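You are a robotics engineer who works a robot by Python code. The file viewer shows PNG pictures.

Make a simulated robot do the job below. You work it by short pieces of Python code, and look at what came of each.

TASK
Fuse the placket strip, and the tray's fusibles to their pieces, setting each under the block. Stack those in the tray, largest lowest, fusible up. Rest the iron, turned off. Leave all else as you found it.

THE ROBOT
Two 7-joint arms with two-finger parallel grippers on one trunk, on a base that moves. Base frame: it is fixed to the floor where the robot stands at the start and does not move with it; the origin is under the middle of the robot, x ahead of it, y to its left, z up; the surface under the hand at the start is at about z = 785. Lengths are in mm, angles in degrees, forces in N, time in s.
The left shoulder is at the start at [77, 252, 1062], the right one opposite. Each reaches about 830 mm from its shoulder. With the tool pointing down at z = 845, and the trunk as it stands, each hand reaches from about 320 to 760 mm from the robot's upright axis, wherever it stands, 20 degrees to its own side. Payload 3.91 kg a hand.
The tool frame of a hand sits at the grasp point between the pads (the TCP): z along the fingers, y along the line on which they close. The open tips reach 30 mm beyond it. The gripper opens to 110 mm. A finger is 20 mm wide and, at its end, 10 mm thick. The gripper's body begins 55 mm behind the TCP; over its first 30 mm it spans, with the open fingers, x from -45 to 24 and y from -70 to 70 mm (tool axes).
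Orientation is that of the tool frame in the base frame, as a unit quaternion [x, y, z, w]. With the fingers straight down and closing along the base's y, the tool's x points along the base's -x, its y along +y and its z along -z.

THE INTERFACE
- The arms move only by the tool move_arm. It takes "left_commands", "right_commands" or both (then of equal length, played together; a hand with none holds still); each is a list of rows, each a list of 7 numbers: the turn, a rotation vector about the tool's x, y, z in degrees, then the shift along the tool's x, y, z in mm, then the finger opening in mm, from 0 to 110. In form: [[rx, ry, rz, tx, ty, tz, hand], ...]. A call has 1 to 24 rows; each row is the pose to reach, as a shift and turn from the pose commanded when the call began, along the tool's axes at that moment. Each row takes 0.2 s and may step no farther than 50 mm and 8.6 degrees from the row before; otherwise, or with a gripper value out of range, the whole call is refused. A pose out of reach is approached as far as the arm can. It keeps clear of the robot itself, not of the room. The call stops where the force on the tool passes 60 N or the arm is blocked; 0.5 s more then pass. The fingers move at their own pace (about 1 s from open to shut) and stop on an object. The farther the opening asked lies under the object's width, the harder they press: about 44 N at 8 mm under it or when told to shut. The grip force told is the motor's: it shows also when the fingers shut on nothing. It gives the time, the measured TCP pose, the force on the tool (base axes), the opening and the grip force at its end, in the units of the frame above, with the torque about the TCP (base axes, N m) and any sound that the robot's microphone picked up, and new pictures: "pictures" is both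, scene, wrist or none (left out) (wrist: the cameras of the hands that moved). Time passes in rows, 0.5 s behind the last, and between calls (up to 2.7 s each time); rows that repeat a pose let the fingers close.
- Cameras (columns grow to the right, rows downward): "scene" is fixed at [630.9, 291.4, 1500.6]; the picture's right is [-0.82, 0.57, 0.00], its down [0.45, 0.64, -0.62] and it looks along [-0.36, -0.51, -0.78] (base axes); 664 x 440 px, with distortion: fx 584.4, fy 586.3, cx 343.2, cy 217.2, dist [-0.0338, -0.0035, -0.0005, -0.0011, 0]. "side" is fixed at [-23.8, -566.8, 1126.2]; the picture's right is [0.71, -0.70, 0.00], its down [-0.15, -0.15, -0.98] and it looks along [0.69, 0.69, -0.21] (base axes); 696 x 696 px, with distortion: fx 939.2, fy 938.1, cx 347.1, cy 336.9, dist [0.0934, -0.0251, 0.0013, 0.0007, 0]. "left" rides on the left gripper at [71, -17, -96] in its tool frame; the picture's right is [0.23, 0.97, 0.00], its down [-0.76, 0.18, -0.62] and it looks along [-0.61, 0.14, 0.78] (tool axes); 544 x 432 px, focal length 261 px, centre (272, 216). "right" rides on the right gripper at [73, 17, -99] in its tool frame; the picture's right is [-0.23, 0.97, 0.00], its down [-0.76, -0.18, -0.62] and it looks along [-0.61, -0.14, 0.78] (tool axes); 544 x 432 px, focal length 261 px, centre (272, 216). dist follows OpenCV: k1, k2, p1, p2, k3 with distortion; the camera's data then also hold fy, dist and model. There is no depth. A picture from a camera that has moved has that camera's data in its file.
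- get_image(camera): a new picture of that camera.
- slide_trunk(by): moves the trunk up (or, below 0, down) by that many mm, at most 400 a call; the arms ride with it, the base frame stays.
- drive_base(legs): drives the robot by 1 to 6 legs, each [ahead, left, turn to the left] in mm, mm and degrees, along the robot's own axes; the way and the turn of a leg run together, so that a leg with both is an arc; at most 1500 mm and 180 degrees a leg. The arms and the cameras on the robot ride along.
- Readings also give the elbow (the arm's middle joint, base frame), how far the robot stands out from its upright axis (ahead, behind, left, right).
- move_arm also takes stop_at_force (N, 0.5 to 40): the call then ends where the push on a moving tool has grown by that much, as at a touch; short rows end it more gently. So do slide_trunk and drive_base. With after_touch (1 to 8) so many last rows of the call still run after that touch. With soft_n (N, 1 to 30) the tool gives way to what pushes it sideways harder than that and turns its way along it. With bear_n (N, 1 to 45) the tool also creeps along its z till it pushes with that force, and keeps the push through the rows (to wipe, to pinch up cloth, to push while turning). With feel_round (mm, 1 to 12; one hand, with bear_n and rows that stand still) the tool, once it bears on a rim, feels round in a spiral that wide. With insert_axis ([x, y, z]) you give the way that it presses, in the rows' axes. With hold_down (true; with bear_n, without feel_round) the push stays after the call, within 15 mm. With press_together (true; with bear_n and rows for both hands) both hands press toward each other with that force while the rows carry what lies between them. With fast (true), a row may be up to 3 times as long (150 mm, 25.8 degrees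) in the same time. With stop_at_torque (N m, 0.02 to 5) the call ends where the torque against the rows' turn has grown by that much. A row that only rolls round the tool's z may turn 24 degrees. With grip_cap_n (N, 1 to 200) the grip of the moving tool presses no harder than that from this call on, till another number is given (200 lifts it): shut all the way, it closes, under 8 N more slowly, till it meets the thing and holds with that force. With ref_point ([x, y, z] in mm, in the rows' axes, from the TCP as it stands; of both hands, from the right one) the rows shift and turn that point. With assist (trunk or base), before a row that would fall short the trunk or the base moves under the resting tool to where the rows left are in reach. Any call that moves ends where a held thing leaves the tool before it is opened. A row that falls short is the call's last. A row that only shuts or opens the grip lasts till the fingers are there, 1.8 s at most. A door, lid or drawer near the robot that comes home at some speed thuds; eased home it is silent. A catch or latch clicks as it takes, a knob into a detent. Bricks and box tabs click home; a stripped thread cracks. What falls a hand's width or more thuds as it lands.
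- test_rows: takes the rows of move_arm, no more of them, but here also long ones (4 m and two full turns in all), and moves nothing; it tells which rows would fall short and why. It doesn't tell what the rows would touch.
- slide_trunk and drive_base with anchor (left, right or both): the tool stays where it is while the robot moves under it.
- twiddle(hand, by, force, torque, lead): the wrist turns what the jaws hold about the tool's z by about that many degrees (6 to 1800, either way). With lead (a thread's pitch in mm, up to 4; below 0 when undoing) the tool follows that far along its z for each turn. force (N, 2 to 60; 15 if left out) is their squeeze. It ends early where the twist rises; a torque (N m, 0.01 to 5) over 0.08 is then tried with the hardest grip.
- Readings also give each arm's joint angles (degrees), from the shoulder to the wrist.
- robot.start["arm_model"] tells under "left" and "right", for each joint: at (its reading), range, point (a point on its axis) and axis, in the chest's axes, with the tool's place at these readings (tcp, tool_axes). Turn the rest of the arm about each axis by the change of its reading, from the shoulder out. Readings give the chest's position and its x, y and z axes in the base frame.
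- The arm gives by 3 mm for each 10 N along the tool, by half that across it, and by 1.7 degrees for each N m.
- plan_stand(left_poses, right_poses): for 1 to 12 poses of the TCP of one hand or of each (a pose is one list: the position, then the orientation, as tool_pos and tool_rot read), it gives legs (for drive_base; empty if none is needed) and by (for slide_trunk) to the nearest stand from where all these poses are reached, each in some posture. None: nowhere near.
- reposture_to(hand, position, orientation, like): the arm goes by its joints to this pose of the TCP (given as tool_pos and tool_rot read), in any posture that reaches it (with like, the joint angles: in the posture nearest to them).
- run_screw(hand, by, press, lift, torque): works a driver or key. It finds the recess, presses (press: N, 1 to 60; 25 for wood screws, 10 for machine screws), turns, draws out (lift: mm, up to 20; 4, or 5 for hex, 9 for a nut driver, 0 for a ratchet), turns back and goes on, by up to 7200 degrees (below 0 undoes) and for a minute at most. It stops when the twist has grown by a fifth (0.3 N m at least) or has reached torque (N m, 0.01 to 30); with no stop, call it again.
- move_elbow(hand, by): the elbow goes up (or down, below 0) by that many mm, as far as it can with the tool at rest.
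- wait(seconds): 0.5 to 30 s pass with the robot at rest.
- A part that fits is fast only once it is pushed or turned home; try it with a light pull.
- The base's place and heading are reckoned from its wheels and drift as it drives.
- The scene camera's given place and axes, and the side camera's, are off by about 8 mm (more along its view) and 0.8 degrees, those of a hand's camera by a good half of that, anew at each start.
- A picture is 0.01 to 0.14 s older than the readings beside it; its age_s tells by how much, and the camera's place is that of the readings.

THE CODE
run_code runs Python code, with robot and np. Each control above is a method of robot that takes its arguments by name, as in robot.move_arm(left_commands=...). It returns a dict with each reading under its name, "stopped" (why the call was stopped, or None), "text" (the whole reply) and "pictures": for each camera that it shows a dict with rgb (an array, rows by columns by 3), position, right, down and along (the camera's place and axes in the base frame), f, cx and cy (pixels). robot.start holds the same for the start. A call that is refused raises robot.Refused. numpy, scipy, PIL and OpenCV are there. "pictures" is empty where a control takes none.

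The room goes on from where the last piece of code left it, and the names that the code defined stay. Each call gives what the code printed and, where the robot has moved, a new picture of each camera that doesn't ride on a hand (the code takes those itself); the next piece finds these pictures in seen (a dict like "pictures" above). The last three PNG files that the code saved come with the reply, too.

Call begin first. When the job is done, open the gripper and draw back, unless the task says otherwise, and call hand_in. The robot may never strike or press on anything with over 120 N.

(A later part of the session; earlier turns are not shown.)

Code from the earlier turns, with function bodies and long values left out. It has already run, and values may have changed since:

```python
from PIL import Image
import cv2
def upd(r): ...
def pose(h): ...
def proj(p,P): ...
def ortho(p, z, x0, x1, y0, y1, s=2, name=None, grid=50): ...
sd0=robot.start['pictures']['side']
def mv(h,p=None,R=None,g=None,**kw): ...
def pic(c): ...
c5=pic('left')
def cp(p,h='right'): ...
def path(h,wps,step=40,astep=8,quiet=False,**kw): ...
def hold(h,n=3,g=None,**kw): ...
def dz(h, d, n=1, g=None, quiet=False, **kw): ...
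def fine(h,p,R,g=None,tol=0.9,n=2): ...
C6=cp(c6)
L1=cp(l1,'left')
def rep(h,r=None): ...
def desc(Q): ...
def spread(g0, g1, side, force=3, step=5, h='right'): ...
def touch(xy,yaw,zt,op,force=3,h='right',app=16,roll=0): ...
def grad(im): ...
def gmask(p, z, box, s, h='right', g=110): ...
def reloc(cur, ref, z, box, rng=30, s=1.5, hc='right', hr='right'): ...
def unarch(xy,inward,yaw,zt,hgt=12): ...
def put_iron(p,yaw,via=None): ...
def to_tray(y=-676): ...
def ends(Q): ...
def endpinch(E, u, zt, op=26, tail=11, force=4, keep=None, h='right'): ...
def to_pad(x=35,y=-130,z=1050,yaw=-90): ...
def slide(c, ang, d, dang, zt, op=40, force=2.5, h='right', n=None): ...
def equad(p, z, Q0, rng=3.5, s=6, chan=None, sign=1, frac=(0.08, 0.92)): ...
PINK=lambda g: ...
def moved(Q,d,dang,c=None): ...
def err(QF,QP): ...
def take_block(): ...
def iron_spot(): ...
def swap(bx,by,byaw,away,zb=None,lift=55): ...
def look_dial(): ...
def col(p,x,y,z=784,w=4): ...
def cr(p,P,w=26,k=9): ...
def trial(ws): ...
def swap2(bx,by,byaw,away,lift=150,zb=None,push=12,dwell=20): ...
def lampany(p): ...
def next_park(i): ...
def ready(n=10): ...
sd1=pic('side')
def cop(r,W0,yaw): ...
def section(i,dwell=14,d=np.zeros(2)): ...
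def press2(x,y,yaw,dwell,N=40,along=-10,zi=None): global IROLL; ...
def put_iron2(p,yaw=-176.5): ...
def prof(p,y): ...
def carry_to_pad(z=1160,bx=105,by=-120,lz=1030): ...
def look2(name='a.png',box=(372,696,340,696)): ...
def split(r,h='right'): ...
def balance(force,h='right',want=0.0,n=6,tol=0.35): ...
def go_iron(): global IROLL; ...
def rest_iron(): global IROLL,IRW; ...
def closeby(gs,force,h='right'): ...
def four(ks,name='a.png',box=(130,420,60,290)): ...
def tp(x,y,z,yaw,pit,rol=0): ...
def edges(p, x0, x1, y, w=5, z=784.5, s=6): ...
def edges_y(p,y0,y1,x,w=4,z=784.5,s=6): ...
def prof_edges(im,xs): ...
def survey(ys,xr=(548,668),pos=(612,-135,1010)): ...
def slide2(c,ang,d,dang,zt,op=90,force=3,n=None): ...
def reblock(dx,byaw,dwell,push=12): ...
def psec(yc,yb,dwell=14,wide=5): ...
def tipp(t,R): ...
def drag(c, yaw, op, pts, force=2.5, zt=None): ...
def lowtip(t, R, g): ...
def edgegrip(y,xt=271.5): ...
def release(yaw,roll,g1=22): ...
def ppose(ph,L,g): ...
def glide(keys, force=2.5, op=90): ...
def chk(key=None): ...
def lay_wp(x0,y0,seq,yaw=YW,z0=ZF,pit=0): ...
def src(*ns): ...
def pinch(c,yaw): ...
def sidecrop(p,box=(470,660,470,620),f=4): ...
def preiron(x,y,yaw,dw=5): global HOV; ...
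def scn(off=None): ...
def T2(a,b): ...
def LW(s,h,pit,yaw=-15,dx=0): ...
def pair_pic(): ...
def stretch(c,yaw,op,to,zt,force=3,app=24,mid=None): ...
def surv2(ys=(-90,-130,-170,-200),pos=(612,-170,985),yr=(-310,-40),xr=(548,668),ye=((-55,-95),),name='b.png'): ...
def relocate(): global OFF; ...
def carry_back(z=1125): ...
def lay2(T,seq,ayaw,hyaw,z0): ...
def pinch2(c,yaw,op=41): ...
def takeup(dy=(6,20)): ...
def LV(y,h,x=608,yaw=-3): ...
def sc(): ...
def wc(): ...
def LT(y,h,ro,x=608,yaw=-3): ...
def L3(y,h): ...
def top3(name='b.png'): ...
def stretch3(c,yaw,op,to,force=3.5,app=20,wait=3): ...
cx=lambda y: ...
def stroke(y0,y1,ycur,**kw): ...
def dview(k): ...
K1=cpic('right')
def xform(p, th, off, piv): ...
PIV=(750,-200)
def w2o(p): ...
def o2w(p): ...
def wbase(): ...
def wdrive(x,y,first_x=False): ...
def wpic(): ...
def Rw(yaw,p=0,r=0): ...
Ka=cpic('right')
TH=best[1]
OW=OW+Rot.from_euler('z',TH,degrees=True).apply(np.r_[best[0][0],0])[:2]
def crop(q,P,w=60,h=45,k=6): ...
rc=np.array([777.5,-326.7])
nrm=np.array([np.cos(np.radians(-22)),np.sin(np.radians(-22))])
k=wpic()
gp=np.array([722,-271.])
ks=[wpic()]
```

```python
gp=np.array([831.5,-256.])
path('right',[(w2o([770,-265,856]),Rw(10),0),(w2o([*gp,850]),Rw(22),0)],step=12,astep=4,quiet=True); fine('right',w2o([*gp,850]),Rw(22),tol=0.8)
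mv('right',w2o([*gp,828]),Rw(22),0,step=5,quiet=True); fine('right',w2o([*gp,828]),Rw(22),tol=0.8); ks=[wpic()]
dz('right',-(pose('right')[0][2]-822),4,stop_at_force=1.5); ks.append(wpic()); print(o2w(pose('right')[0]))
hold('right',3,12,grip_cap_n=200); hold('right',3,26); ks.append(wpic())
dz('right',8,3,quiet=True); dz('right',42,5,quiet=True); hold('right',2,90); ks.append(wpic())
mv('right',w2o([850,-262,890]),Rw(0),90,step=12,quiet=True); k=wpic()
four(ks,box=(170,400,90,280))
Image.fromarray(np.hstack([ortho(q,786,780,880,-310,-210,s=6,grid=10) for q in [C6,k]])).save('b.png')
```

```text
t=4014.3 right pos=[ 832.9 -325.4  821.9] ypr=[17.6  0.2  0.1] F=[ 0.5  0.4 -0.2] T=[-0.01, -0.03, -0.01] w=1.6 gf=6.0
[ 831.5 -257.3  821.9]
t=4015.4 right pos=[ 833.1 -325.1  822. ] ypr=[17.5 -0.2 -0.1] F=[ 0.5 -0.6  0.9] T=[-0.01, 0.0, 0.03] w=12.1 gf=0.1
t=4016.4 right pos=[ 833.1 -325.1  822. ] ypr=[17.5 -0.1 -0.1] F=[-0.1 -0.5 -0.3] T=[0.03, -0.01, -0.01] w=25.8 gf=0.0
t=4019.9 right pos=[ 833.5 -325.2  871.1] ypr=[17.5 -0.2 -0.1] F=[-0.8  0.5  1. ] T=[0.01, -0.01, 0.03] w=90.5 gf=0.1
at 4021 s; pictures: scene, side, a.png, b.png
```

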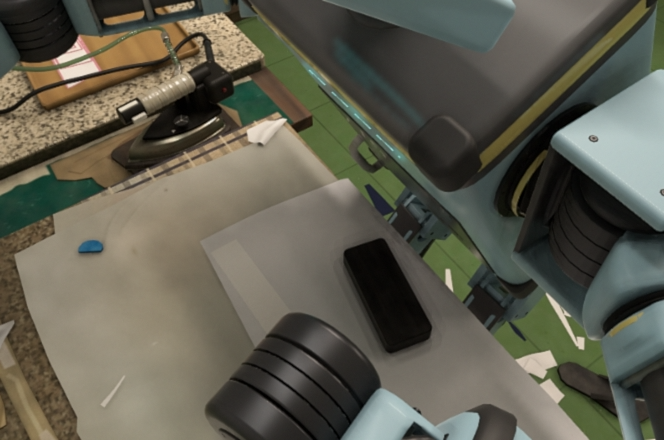

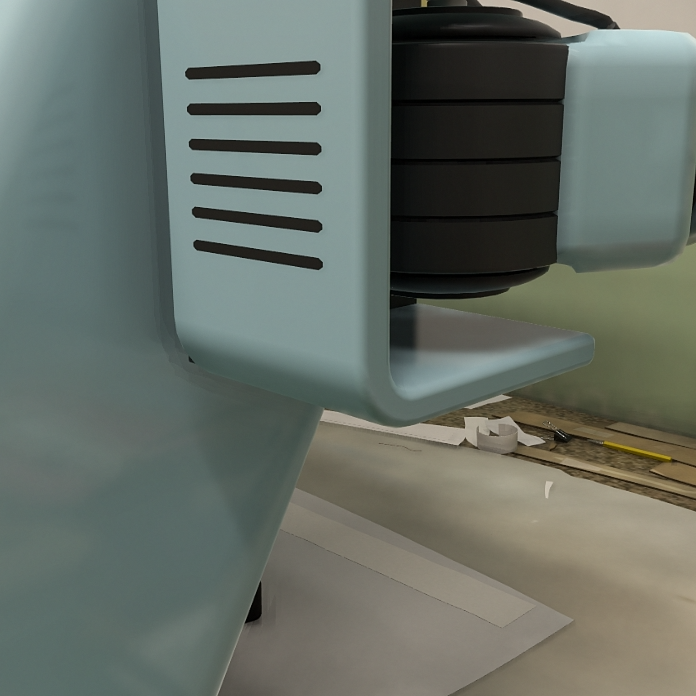

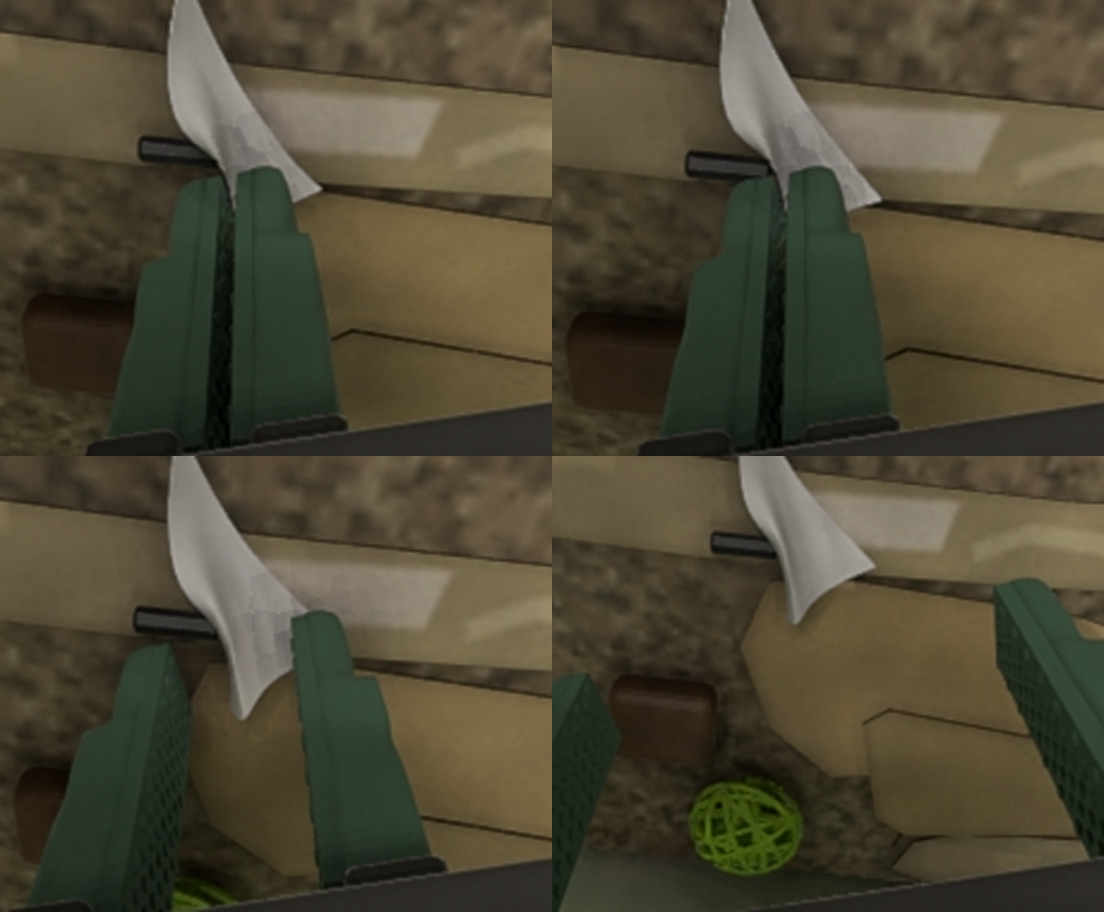

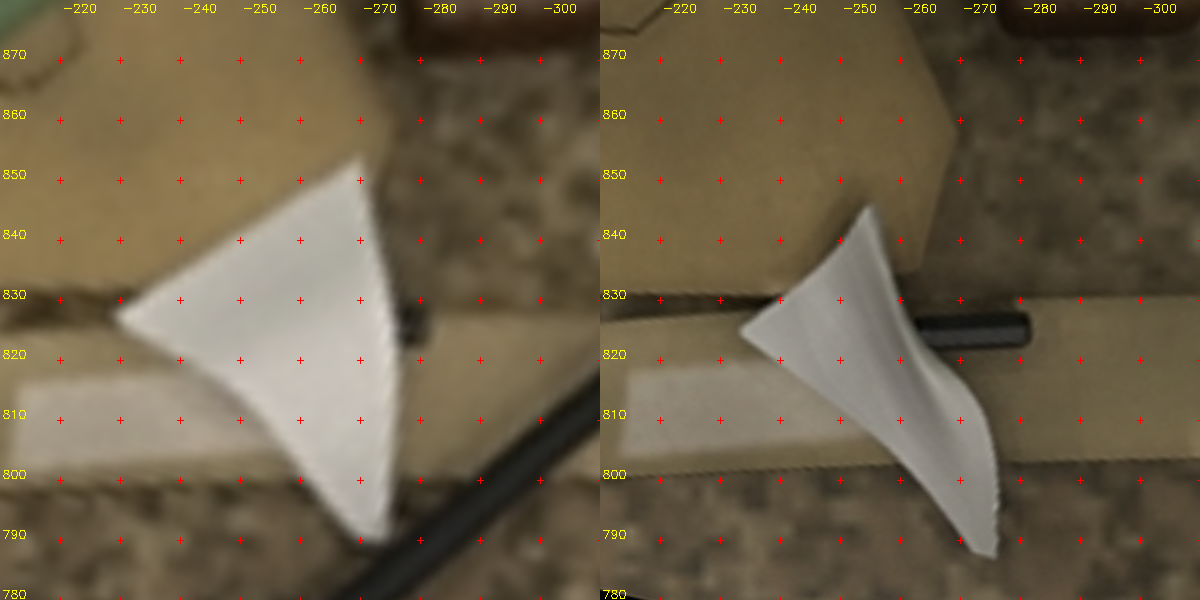

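```python
BV=[]
for p,R in [([850,-262,890],Rw(0,0)),([885,-262,890],Rw(0,12)),([875,-262,865],Rw(0,30)),([875,-330,880],Rw(20,15)),([875,-200,880],Rw(-25,15))]:
    r=mv('right',w2o(p),R,100,step=15,astep=5,quiet=True); 
    if r['bad']: break
    hold('right',2,100); BV.append(wpic())
mv('right',w2o([850,-262,900]),Rw(0),100,step=15,astep=5)
B=np.array([942,-262,802.])
def bcrop(q,B,n=300,rr=27):
    d=np.linalg.norm(B-np.array(q['position'])); a=(B-np.array(q['position']))/d; rt=np.cross(a,[0,0,1.]); rt/=np.linalg.norm(rt); dn=np.cross(a,rt)
    g=np.linspace(-rr,rr,n); U,V_=np.meshgrid(g,g); P=B+U[...,None]*rt+V_[...,None]*dn
    uv=proj(q,P.reshape(-1,3)).astype(np.float32); return cv2.remap(q['rgb'],uv[:,0].reshape(n,n),uv[:,1].reshape(n,n),cv2.INTER_CUBIC)
B0=np.array([941,-224,802.])
ims=[bcrop(q,B,240) for q in BV]
early=['C6','c6','a8','a9','c5']; ims2=[bcrop(globals()[n],B0,240,35) for n in early]
while len(ims)<5: ims.append(ims[0]*0)
Image.fromarray(np.vstack([np.hstack(ims),np.hstack(ims2)])).save('a.png')
```

```text
t=4022.0 right pos=[ 851.6 -332.   890.8] ypr=[-4.5 -0.   0.3] F=[-0.7  0.5  0. ] T=[-0.02, 0.02, 0.04] w=100.4 gf=0.0
t=4023.6 right pos=[ 885.5 -335.   888.5] ypr=[-4.2 12.2 -0.6] F=[-0.1 -0.7  0. ] T=[0.04, 0.0, 0.02] w=100.4 gf=0.1
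t=4025.2 right pos=[ 876.  -332.4  865.6] ypr=[-4.5 29.8  0.5] F=[0.2 0.1 0.1] T=[0.0, -0.01, 0.01] w=100.4 gf=0.0
t=4027.2 right pos=[ 870.5 -401.2  879.3] ypr=[15.8 15.2 -0. ] F=[0.6 0.2 1. ] T=[-0.01, 0.0, 0.01] w=100.4 gf=0.0
t=4030.2 right pos=[ 880.6 -271.7  880.2] ypr=[-29.4  14.9  -0.2] F=[ 0.1 -0.6  0.4] T=[-0.03, 0.03, 0.02] w=100.4 gf=0.1
t=4031.9 right pos=[ 851.2 -332.1  900.4] ypr=[-4.4  0.1  0. ] F=[0.3 0.1 0.4] T=[-0.05, -0.04, -0.01] w=100.4 gf=0.1
at 4032 s; pictures: scene, side, a.png
```

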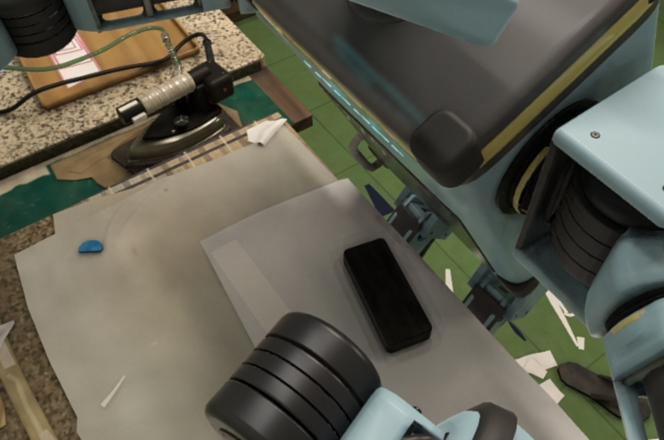

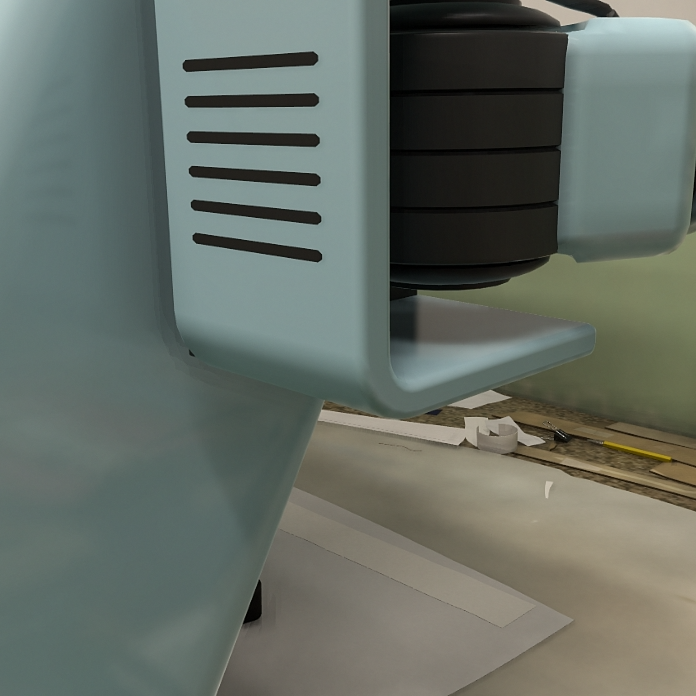

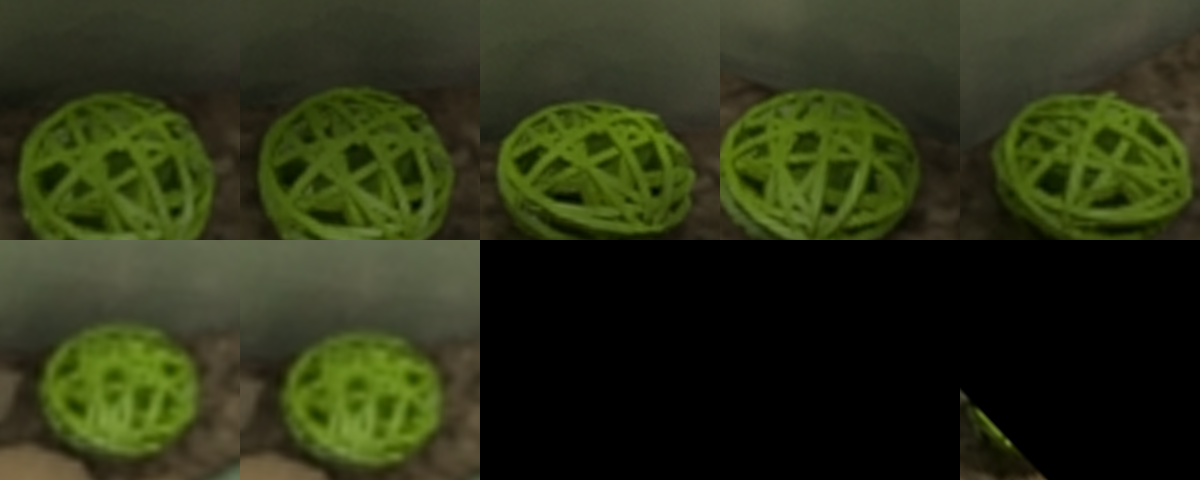

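```python
from scipy.optimize import least_squares
def gsil(q,B):
    r=q['rgb'].astype(float); m=((r[...,1]-r[...,2]>0.55*r[...,1])&(r[...,1]>r[...,0])&(r[...,1]>35)).astype(np.uint8)
    u,v=proj(q,B)[0]; yy,xx=np.mgrid[:m.shape[0],:m.shape[1]]; m[np.hypot(xx-u,yy-v)>60]=0
    m=cv2.morphologyEx(m,cv2.MORPH_CLOSE,np.ones((3,3),np.uint8))
    ct=max(cv2.findContours(m,cv2.RETR_EXTERNAL,cv2.CHAIN_APPROX_NONE)[0],key=cv2.contourArea); return cv2.convexHull(ct)[:,0].astype(float)
def rays(q,uv):
    d=np.array(q['along'])[None]+((uv[:,0]-q['cx'])/q['f'])[:,None]*np.array(q['right'])+((uv[:,1]-q['cy'])/q['f'])[:,None]*np.array(q['down']); return d
def resid(c,a,h,qs):
    out=[]
    for q,H in qs:
        s=np.array([a,a,h]); o=(np.array(q['position'])-c)/s; d=rays(q,H)/s; d/=np.linalg.norm(d,axis=1)[:,None]
        out.append((np.linalg.norm(np.cross(o,d),axis=1)-1)*a)
    return np.concatenate(out)
qs=[(q,gsil(q,np.array([935,-262,792.]))) for q in BV]
f=least_squares(lambda x:resid(x[:3],x[3],x[4],qs),[935,-262,792,22,12]); print(f.x, np.sqrt(np.mean(f.fun**2)))
Bn,a_,h_=f.x[:3],f.x[3],f.x[4]
q0=[(C6,gsil(C6,np.array([937,-224,792.])))]
f0=least_squares(lambda x:resid(np.r_[x,Bn[2]],a_,h_,q0),[937,-224]); B0=np.r_[f0.x,Bn[2]]; print(B0,np.sqrt(np.mean(f0.fun**2)))
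def topmap(q,c,n=240):
    g=np.linspace(1,-1,n); Y,X=np.meshgrid(g,g); rr=np.clip(1-X*X-Y*Y,0,1); P=np.stack([c[0]+X*(a_-1),c[1]+Y*(a_-1),c[2]+np.sqrt(rr)*(h_-1)],-1)
    uv=proj(q,P.reshape(-1,3)).astype(np.float32); im=cv2.remap(q['rgb'],uv[:,0].reshape(n,n),uv[:,1].reshape(n,n),cv2.INTER_CUBIC); im[rr<=0]=0; return im
T0=topmap(C6,B0); Ts=[topmap(q,Bn) for q in BV[:2]+[xform(Ka,TH,OW,PIV)]]
def yawfit(T0,T1):
    n=T0.shape[0]; yy,xx=np.mgrid[:n,:n]; m=np.hypot(xx-n/2,yy-n/2)<0.40*n
    def hp(T,s): g=cv2.GaussianBlur(np.log(T[...,1].astype(np.float32)+10),(0,0),s); return g
    A=hp(T0,3); Bq=hp(T1,7); sc=[]
    for an in range(-180,180,3):
        best=-1
        for dx in (-12,-6,0,6,12):
            for dy in (-12,-6,0,6,12):
                M=cv2.getRotationMatrix2D((n/2,n/2),an,1); M[:,2]+=[dx,dy]; W=cv2.warpAffine(Bq,M,(n,n)); best=max(best,np.corrcoef(A[m],W[m])[0,1])
        sc.append((round(best,2),an))
    return sorted(sc)[::-1][:8]
for T in Ts: print(yawfit(T0,T))
Image.fromarray(np.hstack([T0]+[np.clip(T*1.5,0,255).astype(np.uint8) for T in Ts])).save('a.png')
```

```text
[ 934.1 -259.9  793.    23.1   14.3] 0.8814171033063863
[ 936.7 -223.2  793. ] 1.249495607127289
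[(np.float64(0.83), -27), (np.float64(0.8), -24), (np.float64(0.79), -30), (np.float64(0.75), -21), (np.float64(0.73), -33), (np.float64(0.68), -36), (np.float64(0.66), -18), (np.float64(0.6), -39)]
[(np.float64(0.78), -27), (np.float64(0.77), -24), (np.float64(0.77), -30), (np.float64(0.72), -21), (np.float64(0.72), -33), (np.float64(0.63), -18), (np.float64(0.63), -36), (np.float64(0.56), -15)]
[(np.float64(0.82), -27), (np.float64(0.79), -24), (np.float64(0.79), -30), (np.float64(0.76), -33), (np.float64(0.71), -21), (np.float64(0.69), -36), (np.float64(0.62), -18), (np.float64(0.61), -39)]
at 4032 s; pictures: a.png
```

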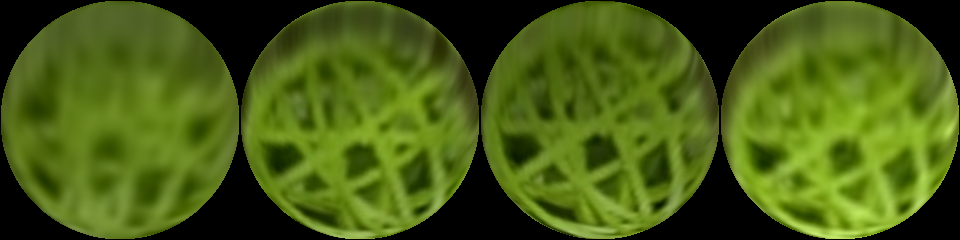

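```python
def bpose(c,yaw,up=0,back=0):
    R=Rw(yaw,35); d=np.array([np.cos(np.radians(yaw)),np.sin(np.radians(yaw))])
    tip=w2o([c[0]+3.5*d[0],c[1]+3.5*d[1],790.3+up]); return tip-R.apply([0,0,30+back]),R
r=path('right',[bpose(Bn,13,25,35)+(60,)],step=12,astep=5); hold('right',2,60); ks=[wpic()]
r=path('right',[bpose(Bn,13,10,15)+(60,)],step=6,stop_at_force=3); fine('right',*bpose(Bn,13,10,15)); ks.append(wpic())
if not r['bad']:
    r=path('right',[bpose(Bn,13,0,0)+(60,)],step=4,stop_at_force=2.5); ks.append(wpic())
four(ks,box=(150,420,90,300))
```

```text
t=4033.9 right pos=[ 900.6 -338.7  867.7] ypr=[ 9.4 35.  -0.3] F=[-0.4 -0.6  0.4] T=[0.0, -0.01, 0.0] w=60.6 gf=0.0
t=4034.4 right pos=[ 900.5 -338.7  867.7] ypr=[ 9.3 35.  -0.4] F=[-0.4 -0.6 -0.5] T=[-0.05, 0.04, 0.02] w=60.6 gf=0.1
t=4036.2 right pos=[ 913.4 -340.9  837.3] ypr=[ 8.4 35.2  0.5] F=[ 0.4  0.1 -0.5] T=[0.0, 0.0, 0.02] w=60.6 gf=0.1
t=4038.3 right pos=[ 920.8 -337.3  815.6] ypr=[ 8.7 34.8 -0.1] F=[0.1 1.  0.4] T=[-0.04, -0.01, 0.0] w=60.6 gf=0.1
at 4038 s; pictures: scene, side, a.png
```

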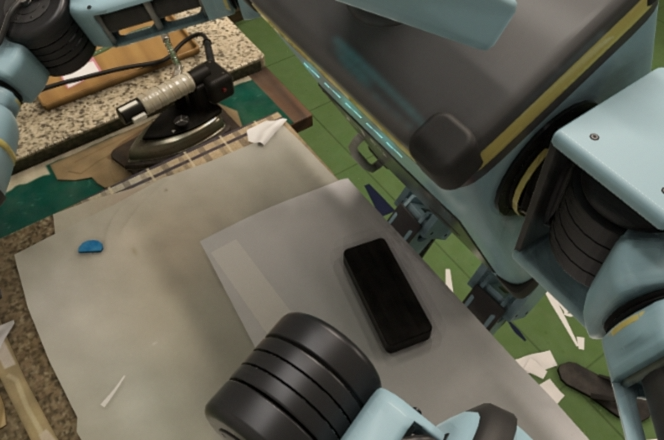

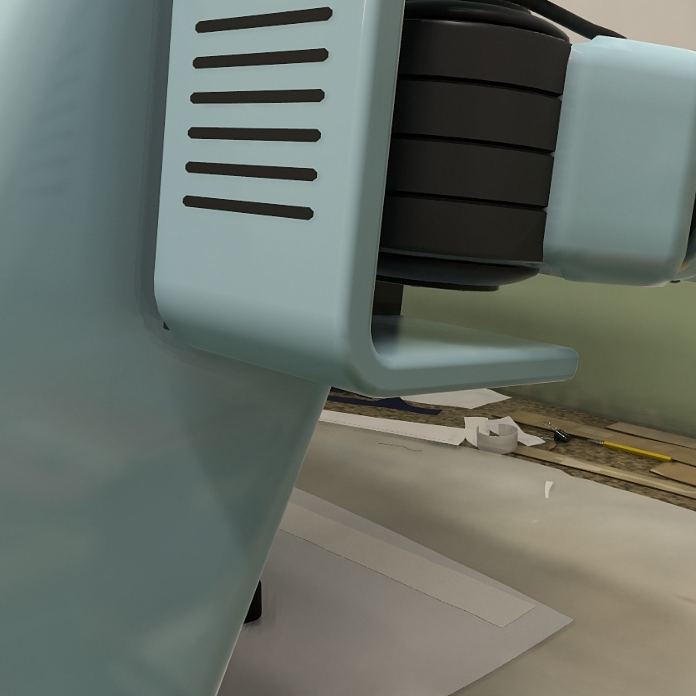

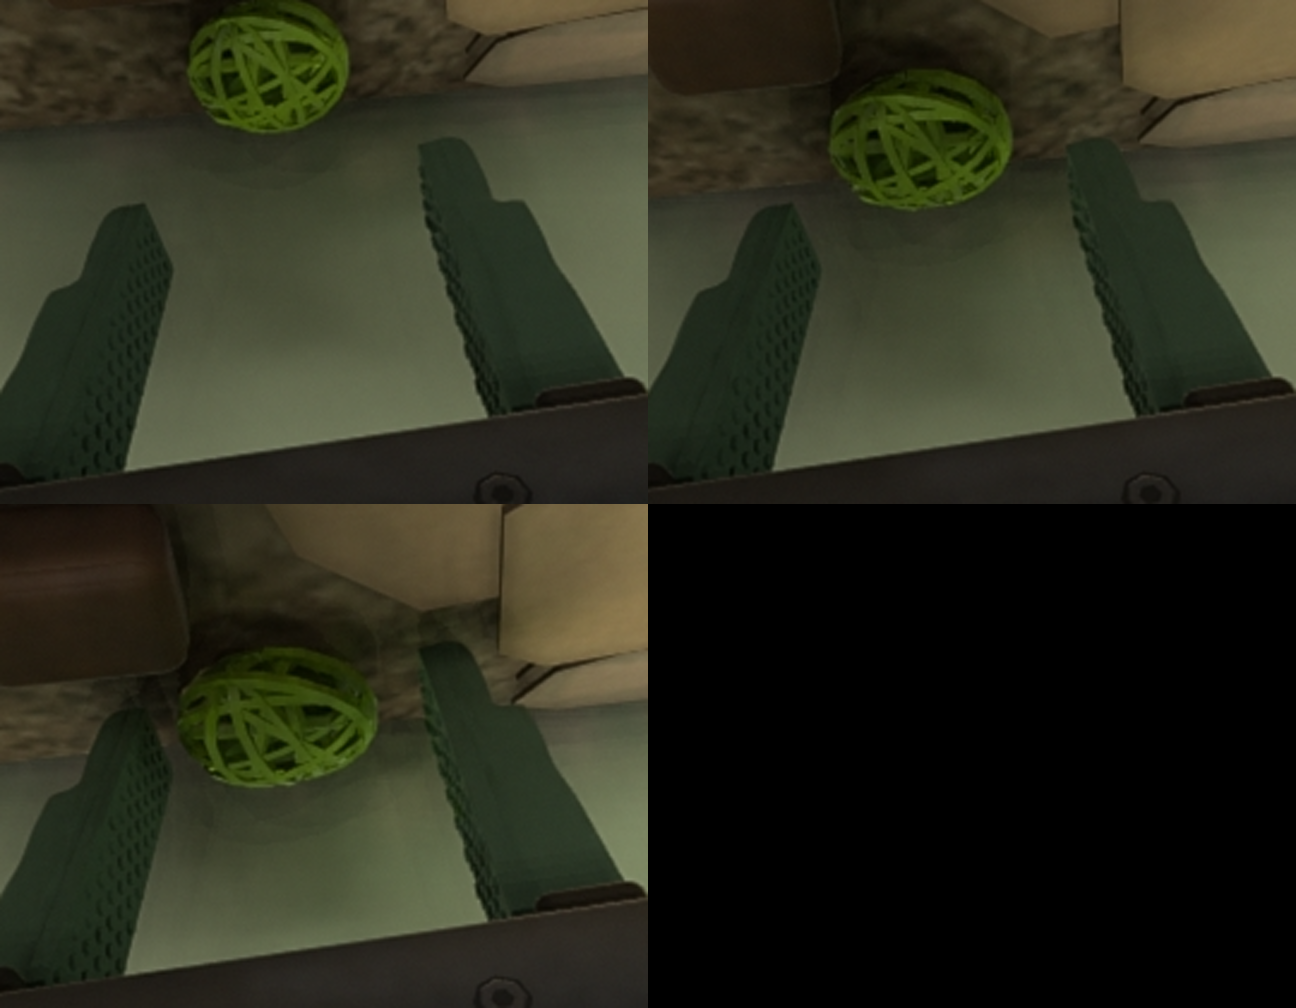

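```python
r=hold('right',5,0,grip_cap_n=7); ks=[wpic()]
zb=pose('right')[0][2]
if 38<r['right_gripper_width']<50:
    mid=(Bn+B0)/2
    r=path('right',[bpose(Bn,13,7)+(0,)],step=3); ks.append(wpic())
    r=path('right',[bpose(mid,0,7)+(0,),bpose(B0,-14,7)+(0,)],step=5,astep=3,stop_at_force=4); fine('right',*bpose(B0,-14,7)); ks.append(wpic())
    r=dz('right',-(pose('right')[0][2]-zb+0.5),7,stop_at_force=1.8); ks.append(wpic())
four(ks,box=(150,420,90,300))
```

```text
t=4040.9 right pos=[ 921.  -337.3  815.7] ypr=[ 8.5 35.  -0.4] F=[-0.2  0.  -0.4] T=[0.0, 0.0, 0.0] w=39.9 gf=8.9
t=4042.0 right pos=[ 923.2 -336.8  820.2] ypr=[ 8.7 35.   0.4] F=[-0.2  0.5 -1. ] T=[-0.01, 0.0, 0.01] w=39.9 gf=8.9
t=4044.5 right pos=[ 926.5 -296.3  821.9] ypr=[-18.4  35.1  -0.2] F=[-0.1  0.3  0.3] T=[-0.02, 0.0, -0.02] w=39.9 gf=9.1
t=4047.5 right pos=[ 927.2 -296.5  818.4] ypr=[-17.9  35.    0.1] F=[ 0.4  0.3 -1.2] T=[0.0, 0.03, 0.04] w=39.8 gf=8.8
   >> stopped in row 7 (right hand): the force on the tool changed by as much as was asked; the commanded pose now lies on the row's line, as far along as the tool got
at 4048 s; pictures: scene, side, a.png
```

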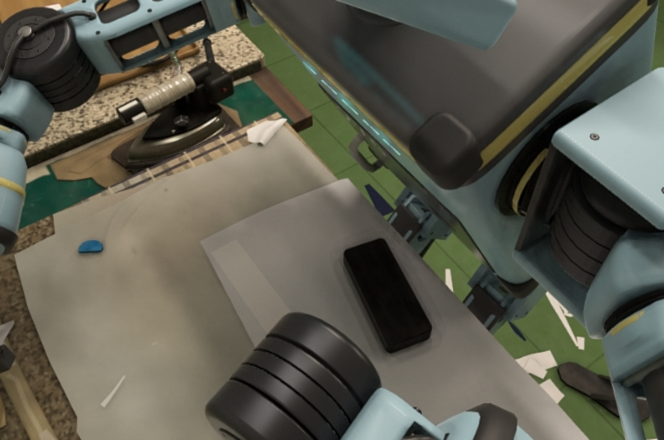

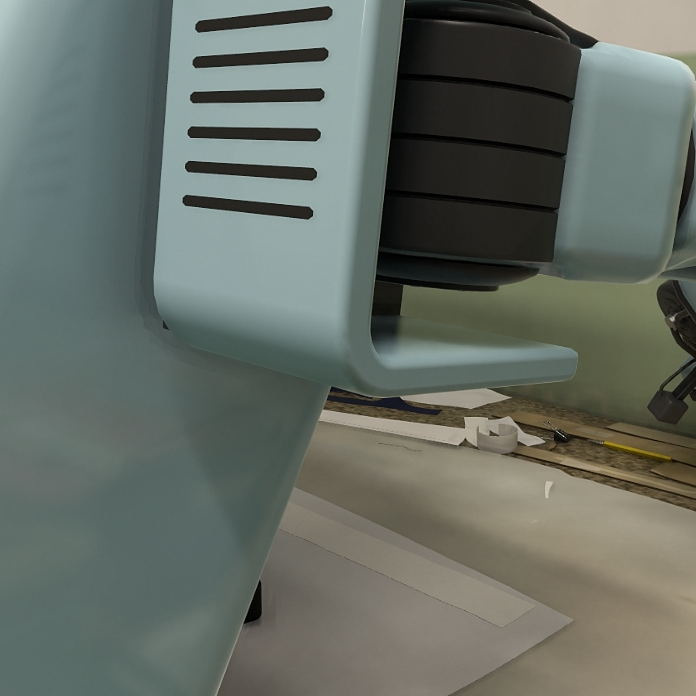

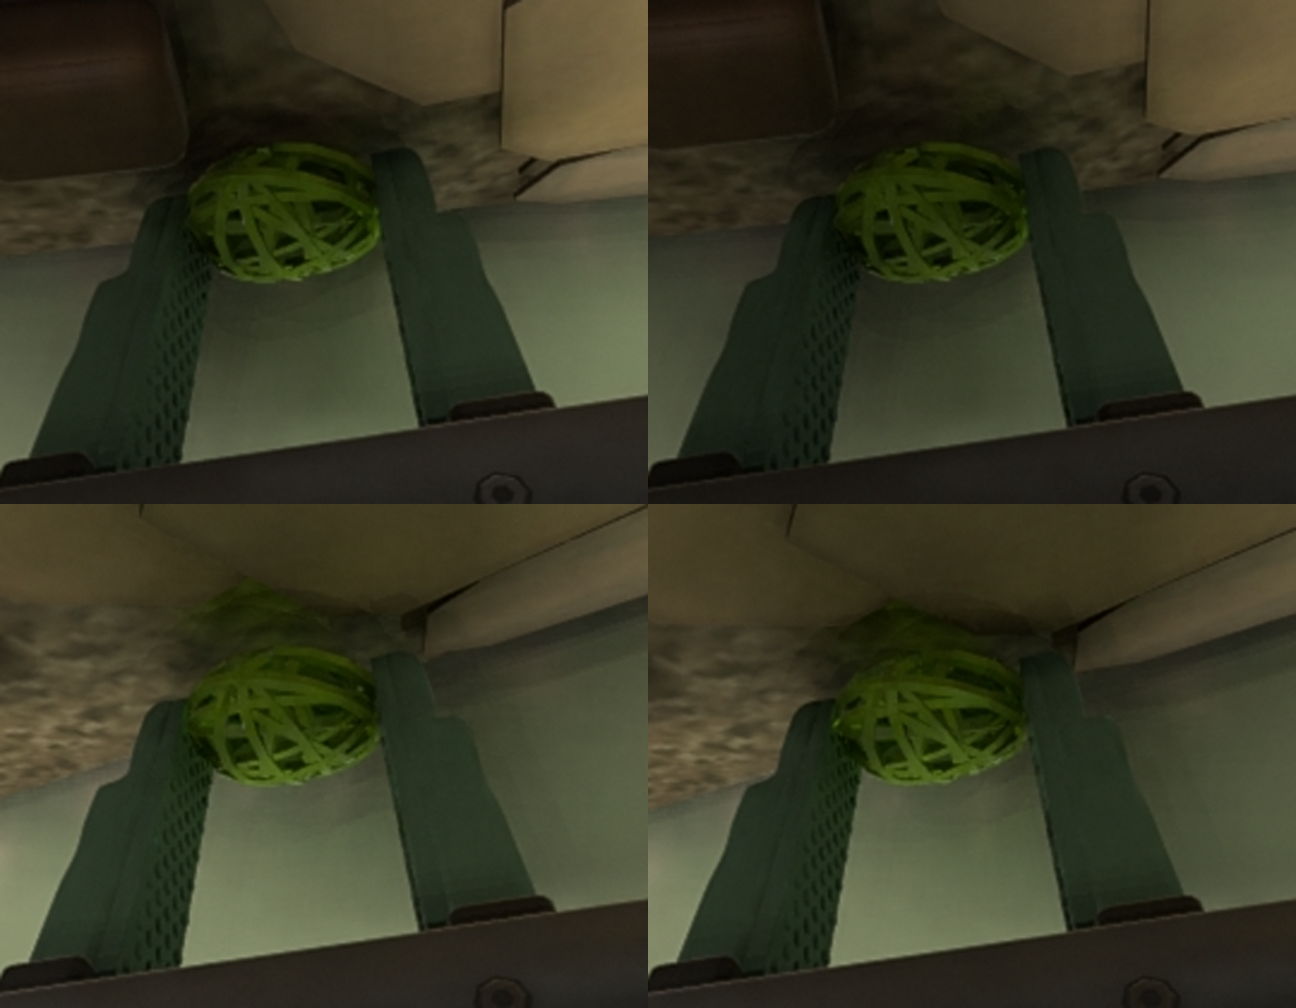

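```python
r=dz('right',-(pose('right')[0][2]-zb),3,stop_at_force=3.5)
hold('right',4,52,grip_cap_n=200)
r=path('right',[bpose(B0,-14,10,12)+(52,),bpose(B0,-14,25,35)+(52,)],step=6,quiet=True)
mv('right',w2o([860,-240,900]),Rw(0,5),100,step=12,astep=5,quiet=True); hold('right',2,100); k=wpic()
mv('right',w2o([790,-260,960]),Rw(0,0),110,step=15,astep=5,quiet=True); hold('right',2,110); k2=wpic()
f1=least_squares(lambda x:resid(np.r_[x,Bn[2]],a_,h_,[(q,gsil(q,B0)) for q in (k,k2)]),B0[:2]); B1=np.r_[f1.x,Bn[2]]; print(B1,B0)
print(yawfit(T0,topmap(k2,B1))[:3])
Image.fromarray(np.hstack([ortho(q,783,720,1000,-400,-120,s=2.2,grid=20) for q in [C6,k2]])).save('a.png')
```

```text
t=4048.8 right pos=[ 927.4 -296.5  818. ] ypr=[-17.8  35.   -0. ] F=[ 0.4 -0.3  0.2] T=[0.0, -0.02, -0.01] w=39.9 gf=8.6
   >> stopped in row 3 (right hand): the force on the tool changed by as much as was asked; the commanded pose now lies on the row's line, as far along as the tool got
t=4049.9 right pos=[ 927.4 -296.5  818. ] ypr=[-17.8  35.   -0. ] F=[-0.3  0.8 -0.3] T=[-0.02, 0.02, 0.04] w=51.7 gf=0.0
t=4054.8 right pos=[ 861.9 -310.2  901.1] ypr=[-4.3  4.8  0.4] F=[-0.8  0.  -0.7] T=[0.04, 0.01, 0.0] w=100.3 gf=0.1
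t=4057.1 right pos=[ 791.7 -325.   959.4] ypr=[-4.8  0.5 -0.2] F=[-0.6  0.1  0.5] T=[0.01, 0.02, 0.0] w=110.1 gf=0.1
[ 937.3 -224.9  793. ] [ 936.7 -223.2  793. ]
[(np.float64(0.83), 3), (np.float64(0.82), 0), (np.float64(0.8), 6)]
at 4057 s; pictures: scene, side, a.png
```

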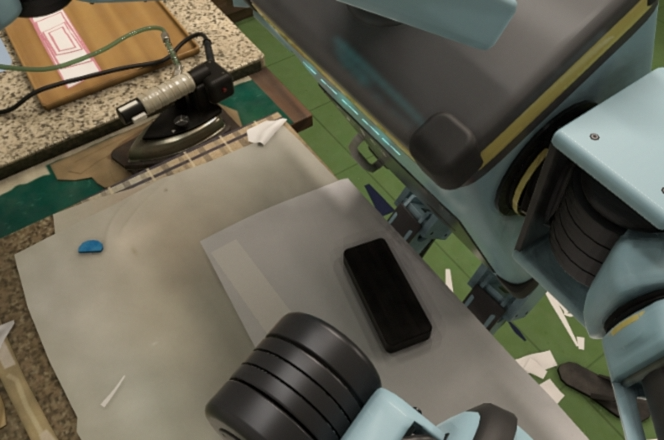

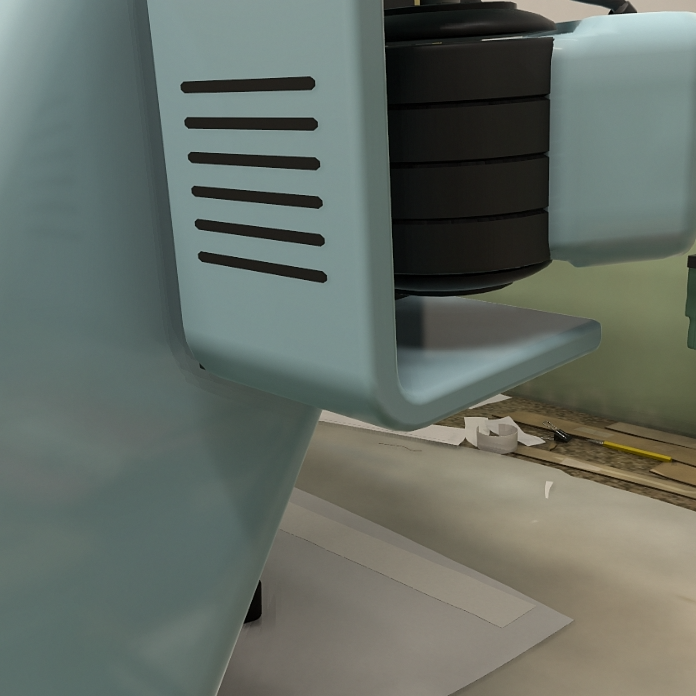

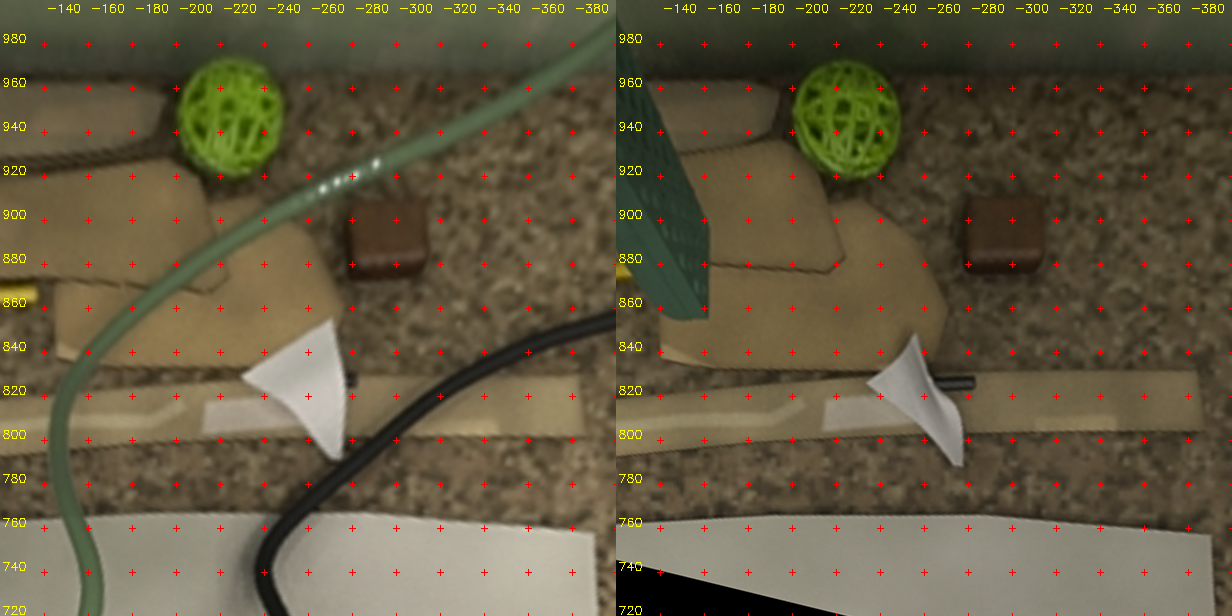

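```python
r=mv('right',w2o([780,-60,990]),Rw(0,0),110,step=20,astep=5); k3=wpic()
r=mv('right',w2o([800,-30,930]),Rw(0,0),110,step=20,astep=5); k4=wpic()
print([n for n in ['C5','c5','L1','l1'] if n in globals()])
c5c=globals().get('C5') or cp(c5,'left')
box=(720,990,-180,200)
Image.fromarray(np.vstack([np.hstack([ortho(q,783,*box,s=1.7,grid=20) for q in [C6,c5c]]),np.hstack([ortho(q,783,*box,s=1.7,grid=20) for q in [k3,k4]])])).save('a.png')
```

```text
t=4059.8 right pos=[ 793.1 -125.3  988.8] ypr=[-4.2 -0.   0. ] F=[-0.3 -0.2 -1. ] T=[0.03, -0.04, 0.01] w=110.1 gf=0.0
t=4061.1 right pos=[820.2 -95.5 929.7] ypr=[-4.2 -0.   0. ] F=[ 0.1 -0.9 -0.3] T=[0.02, 0.03, 0.01] w=110.1 gf=0.1
['c5', 'L1', 'l1']
at 4061 s; pictures: scene, side, a.png
```

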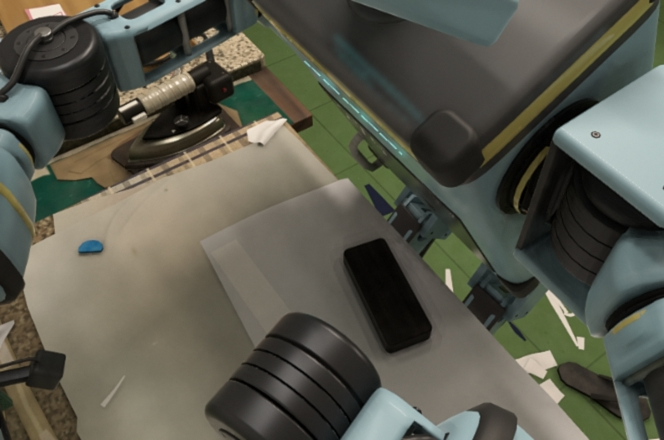

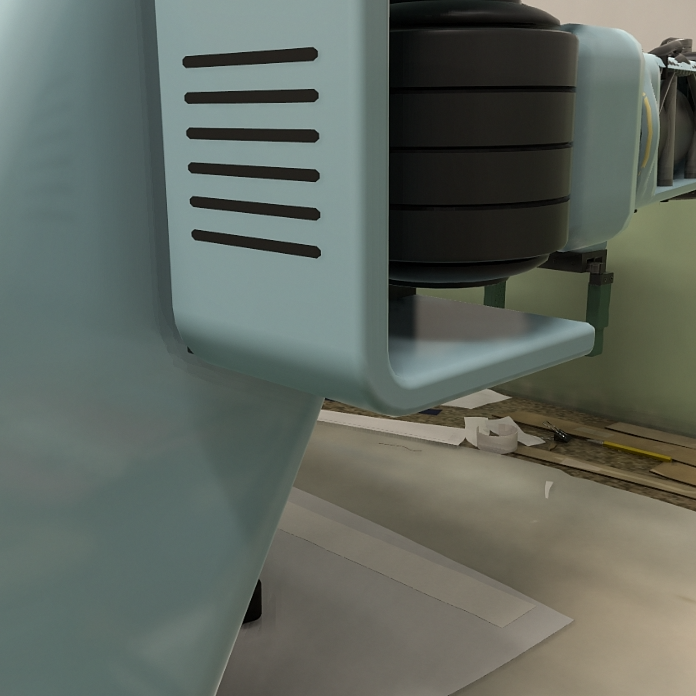

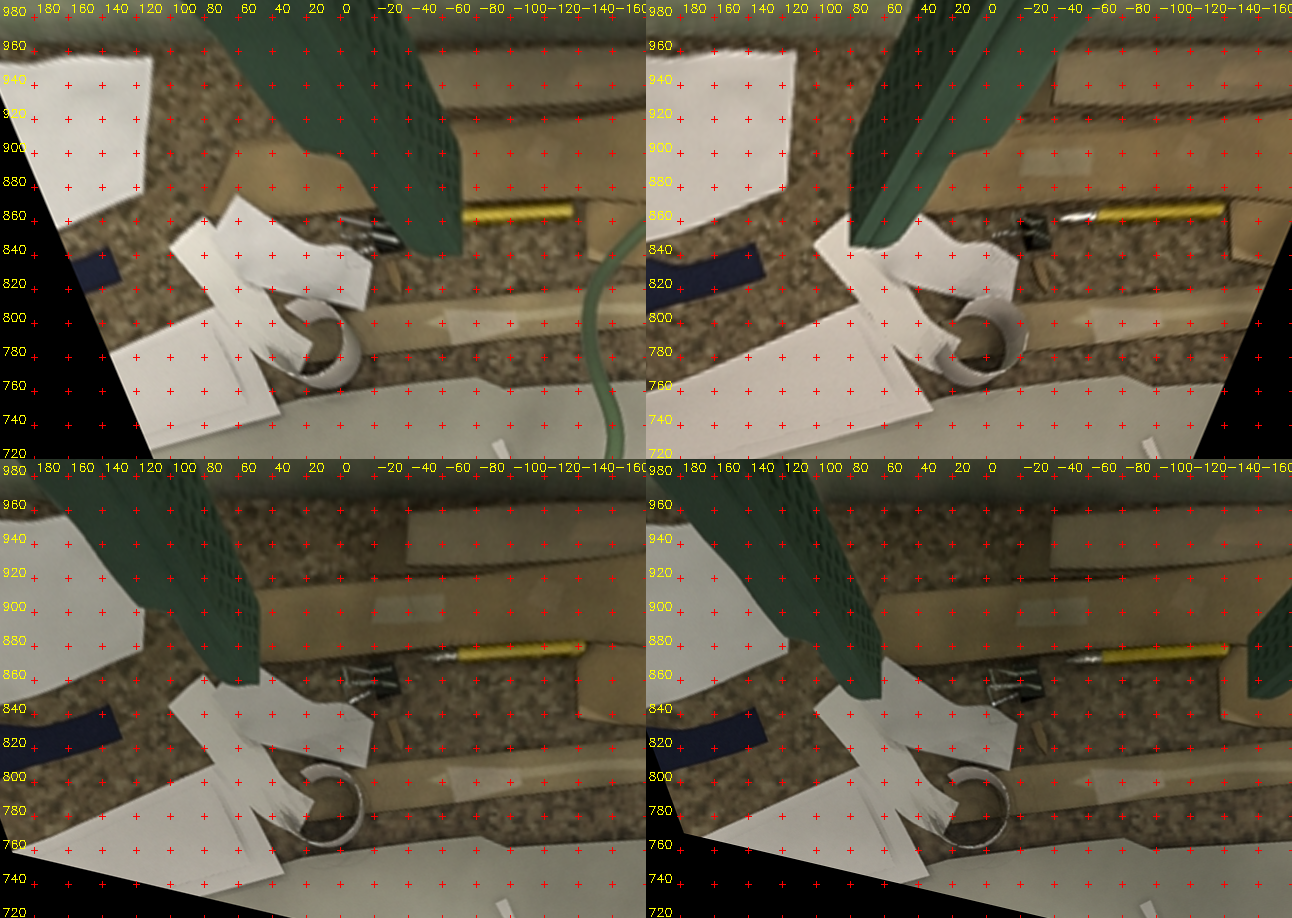

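```python
r=mv('right',w2o([850,-15,880]),Rw(0,0),110,step=15,astep=5); k5=wpic()
r=mv('right',w2o([800,-60,960]),Rw(0,0),110,step=15,astep=5)
box=(820,890,-55,15)
def br(im,g): return np.clip(255*(im/255.)**g,0,255).astype(np.uint8)
row1=[br(ortho(q,786,*box,s=6,grid=10),0.7) for q in [C6,c5c,L1]]
row2=[br(ortho(q,786,*box,s=6,grid=10),0.6) for q in [k3,k5,xform(K1,-4.1,(8,-61),PIV)]]
Image.fromarray(np.vstack([np.hstack(row1),np.hstack(row2)])).save('a.png')
sd=pic('side')
ims=[cv2.resize(q['rgb'][410:460,525:605],None,fx=6,fy=6,interpolation=cv2.INTER_CUBIC) for q in [robot.start['pictures']['side'],sd0,sd1,sd]]
Image.fromarray(np.vstack([np.hstack(ims[:2]),np.hstack(ims[2:])])).save('b.png')
```

```text
t=4062.2 right pos=[845.  -90.7 905.4] ypr=[-4.1 -0.3  0.1] F=[-0.2 -1.3 -0.4] T=[0.0, 0.01, 0.02] w=110.1 gf=0.0
   >> right hand out of reach, approached as far as the arm can: row 3 (row 3: the arm would meet the robot's body; short by 5.0 mm and 0.0 degrees)
t=4063.5 right pos=[ 817.2 -126.4  958.4] ypr=[-4.4  0.2  0. ] F=[-0.6  0.4 -0.2] T=[0.02, 0.0, 0.01] w=110.1 gf=0.0
at 4064 s; pictures: scene, side, a.png, b.png
```

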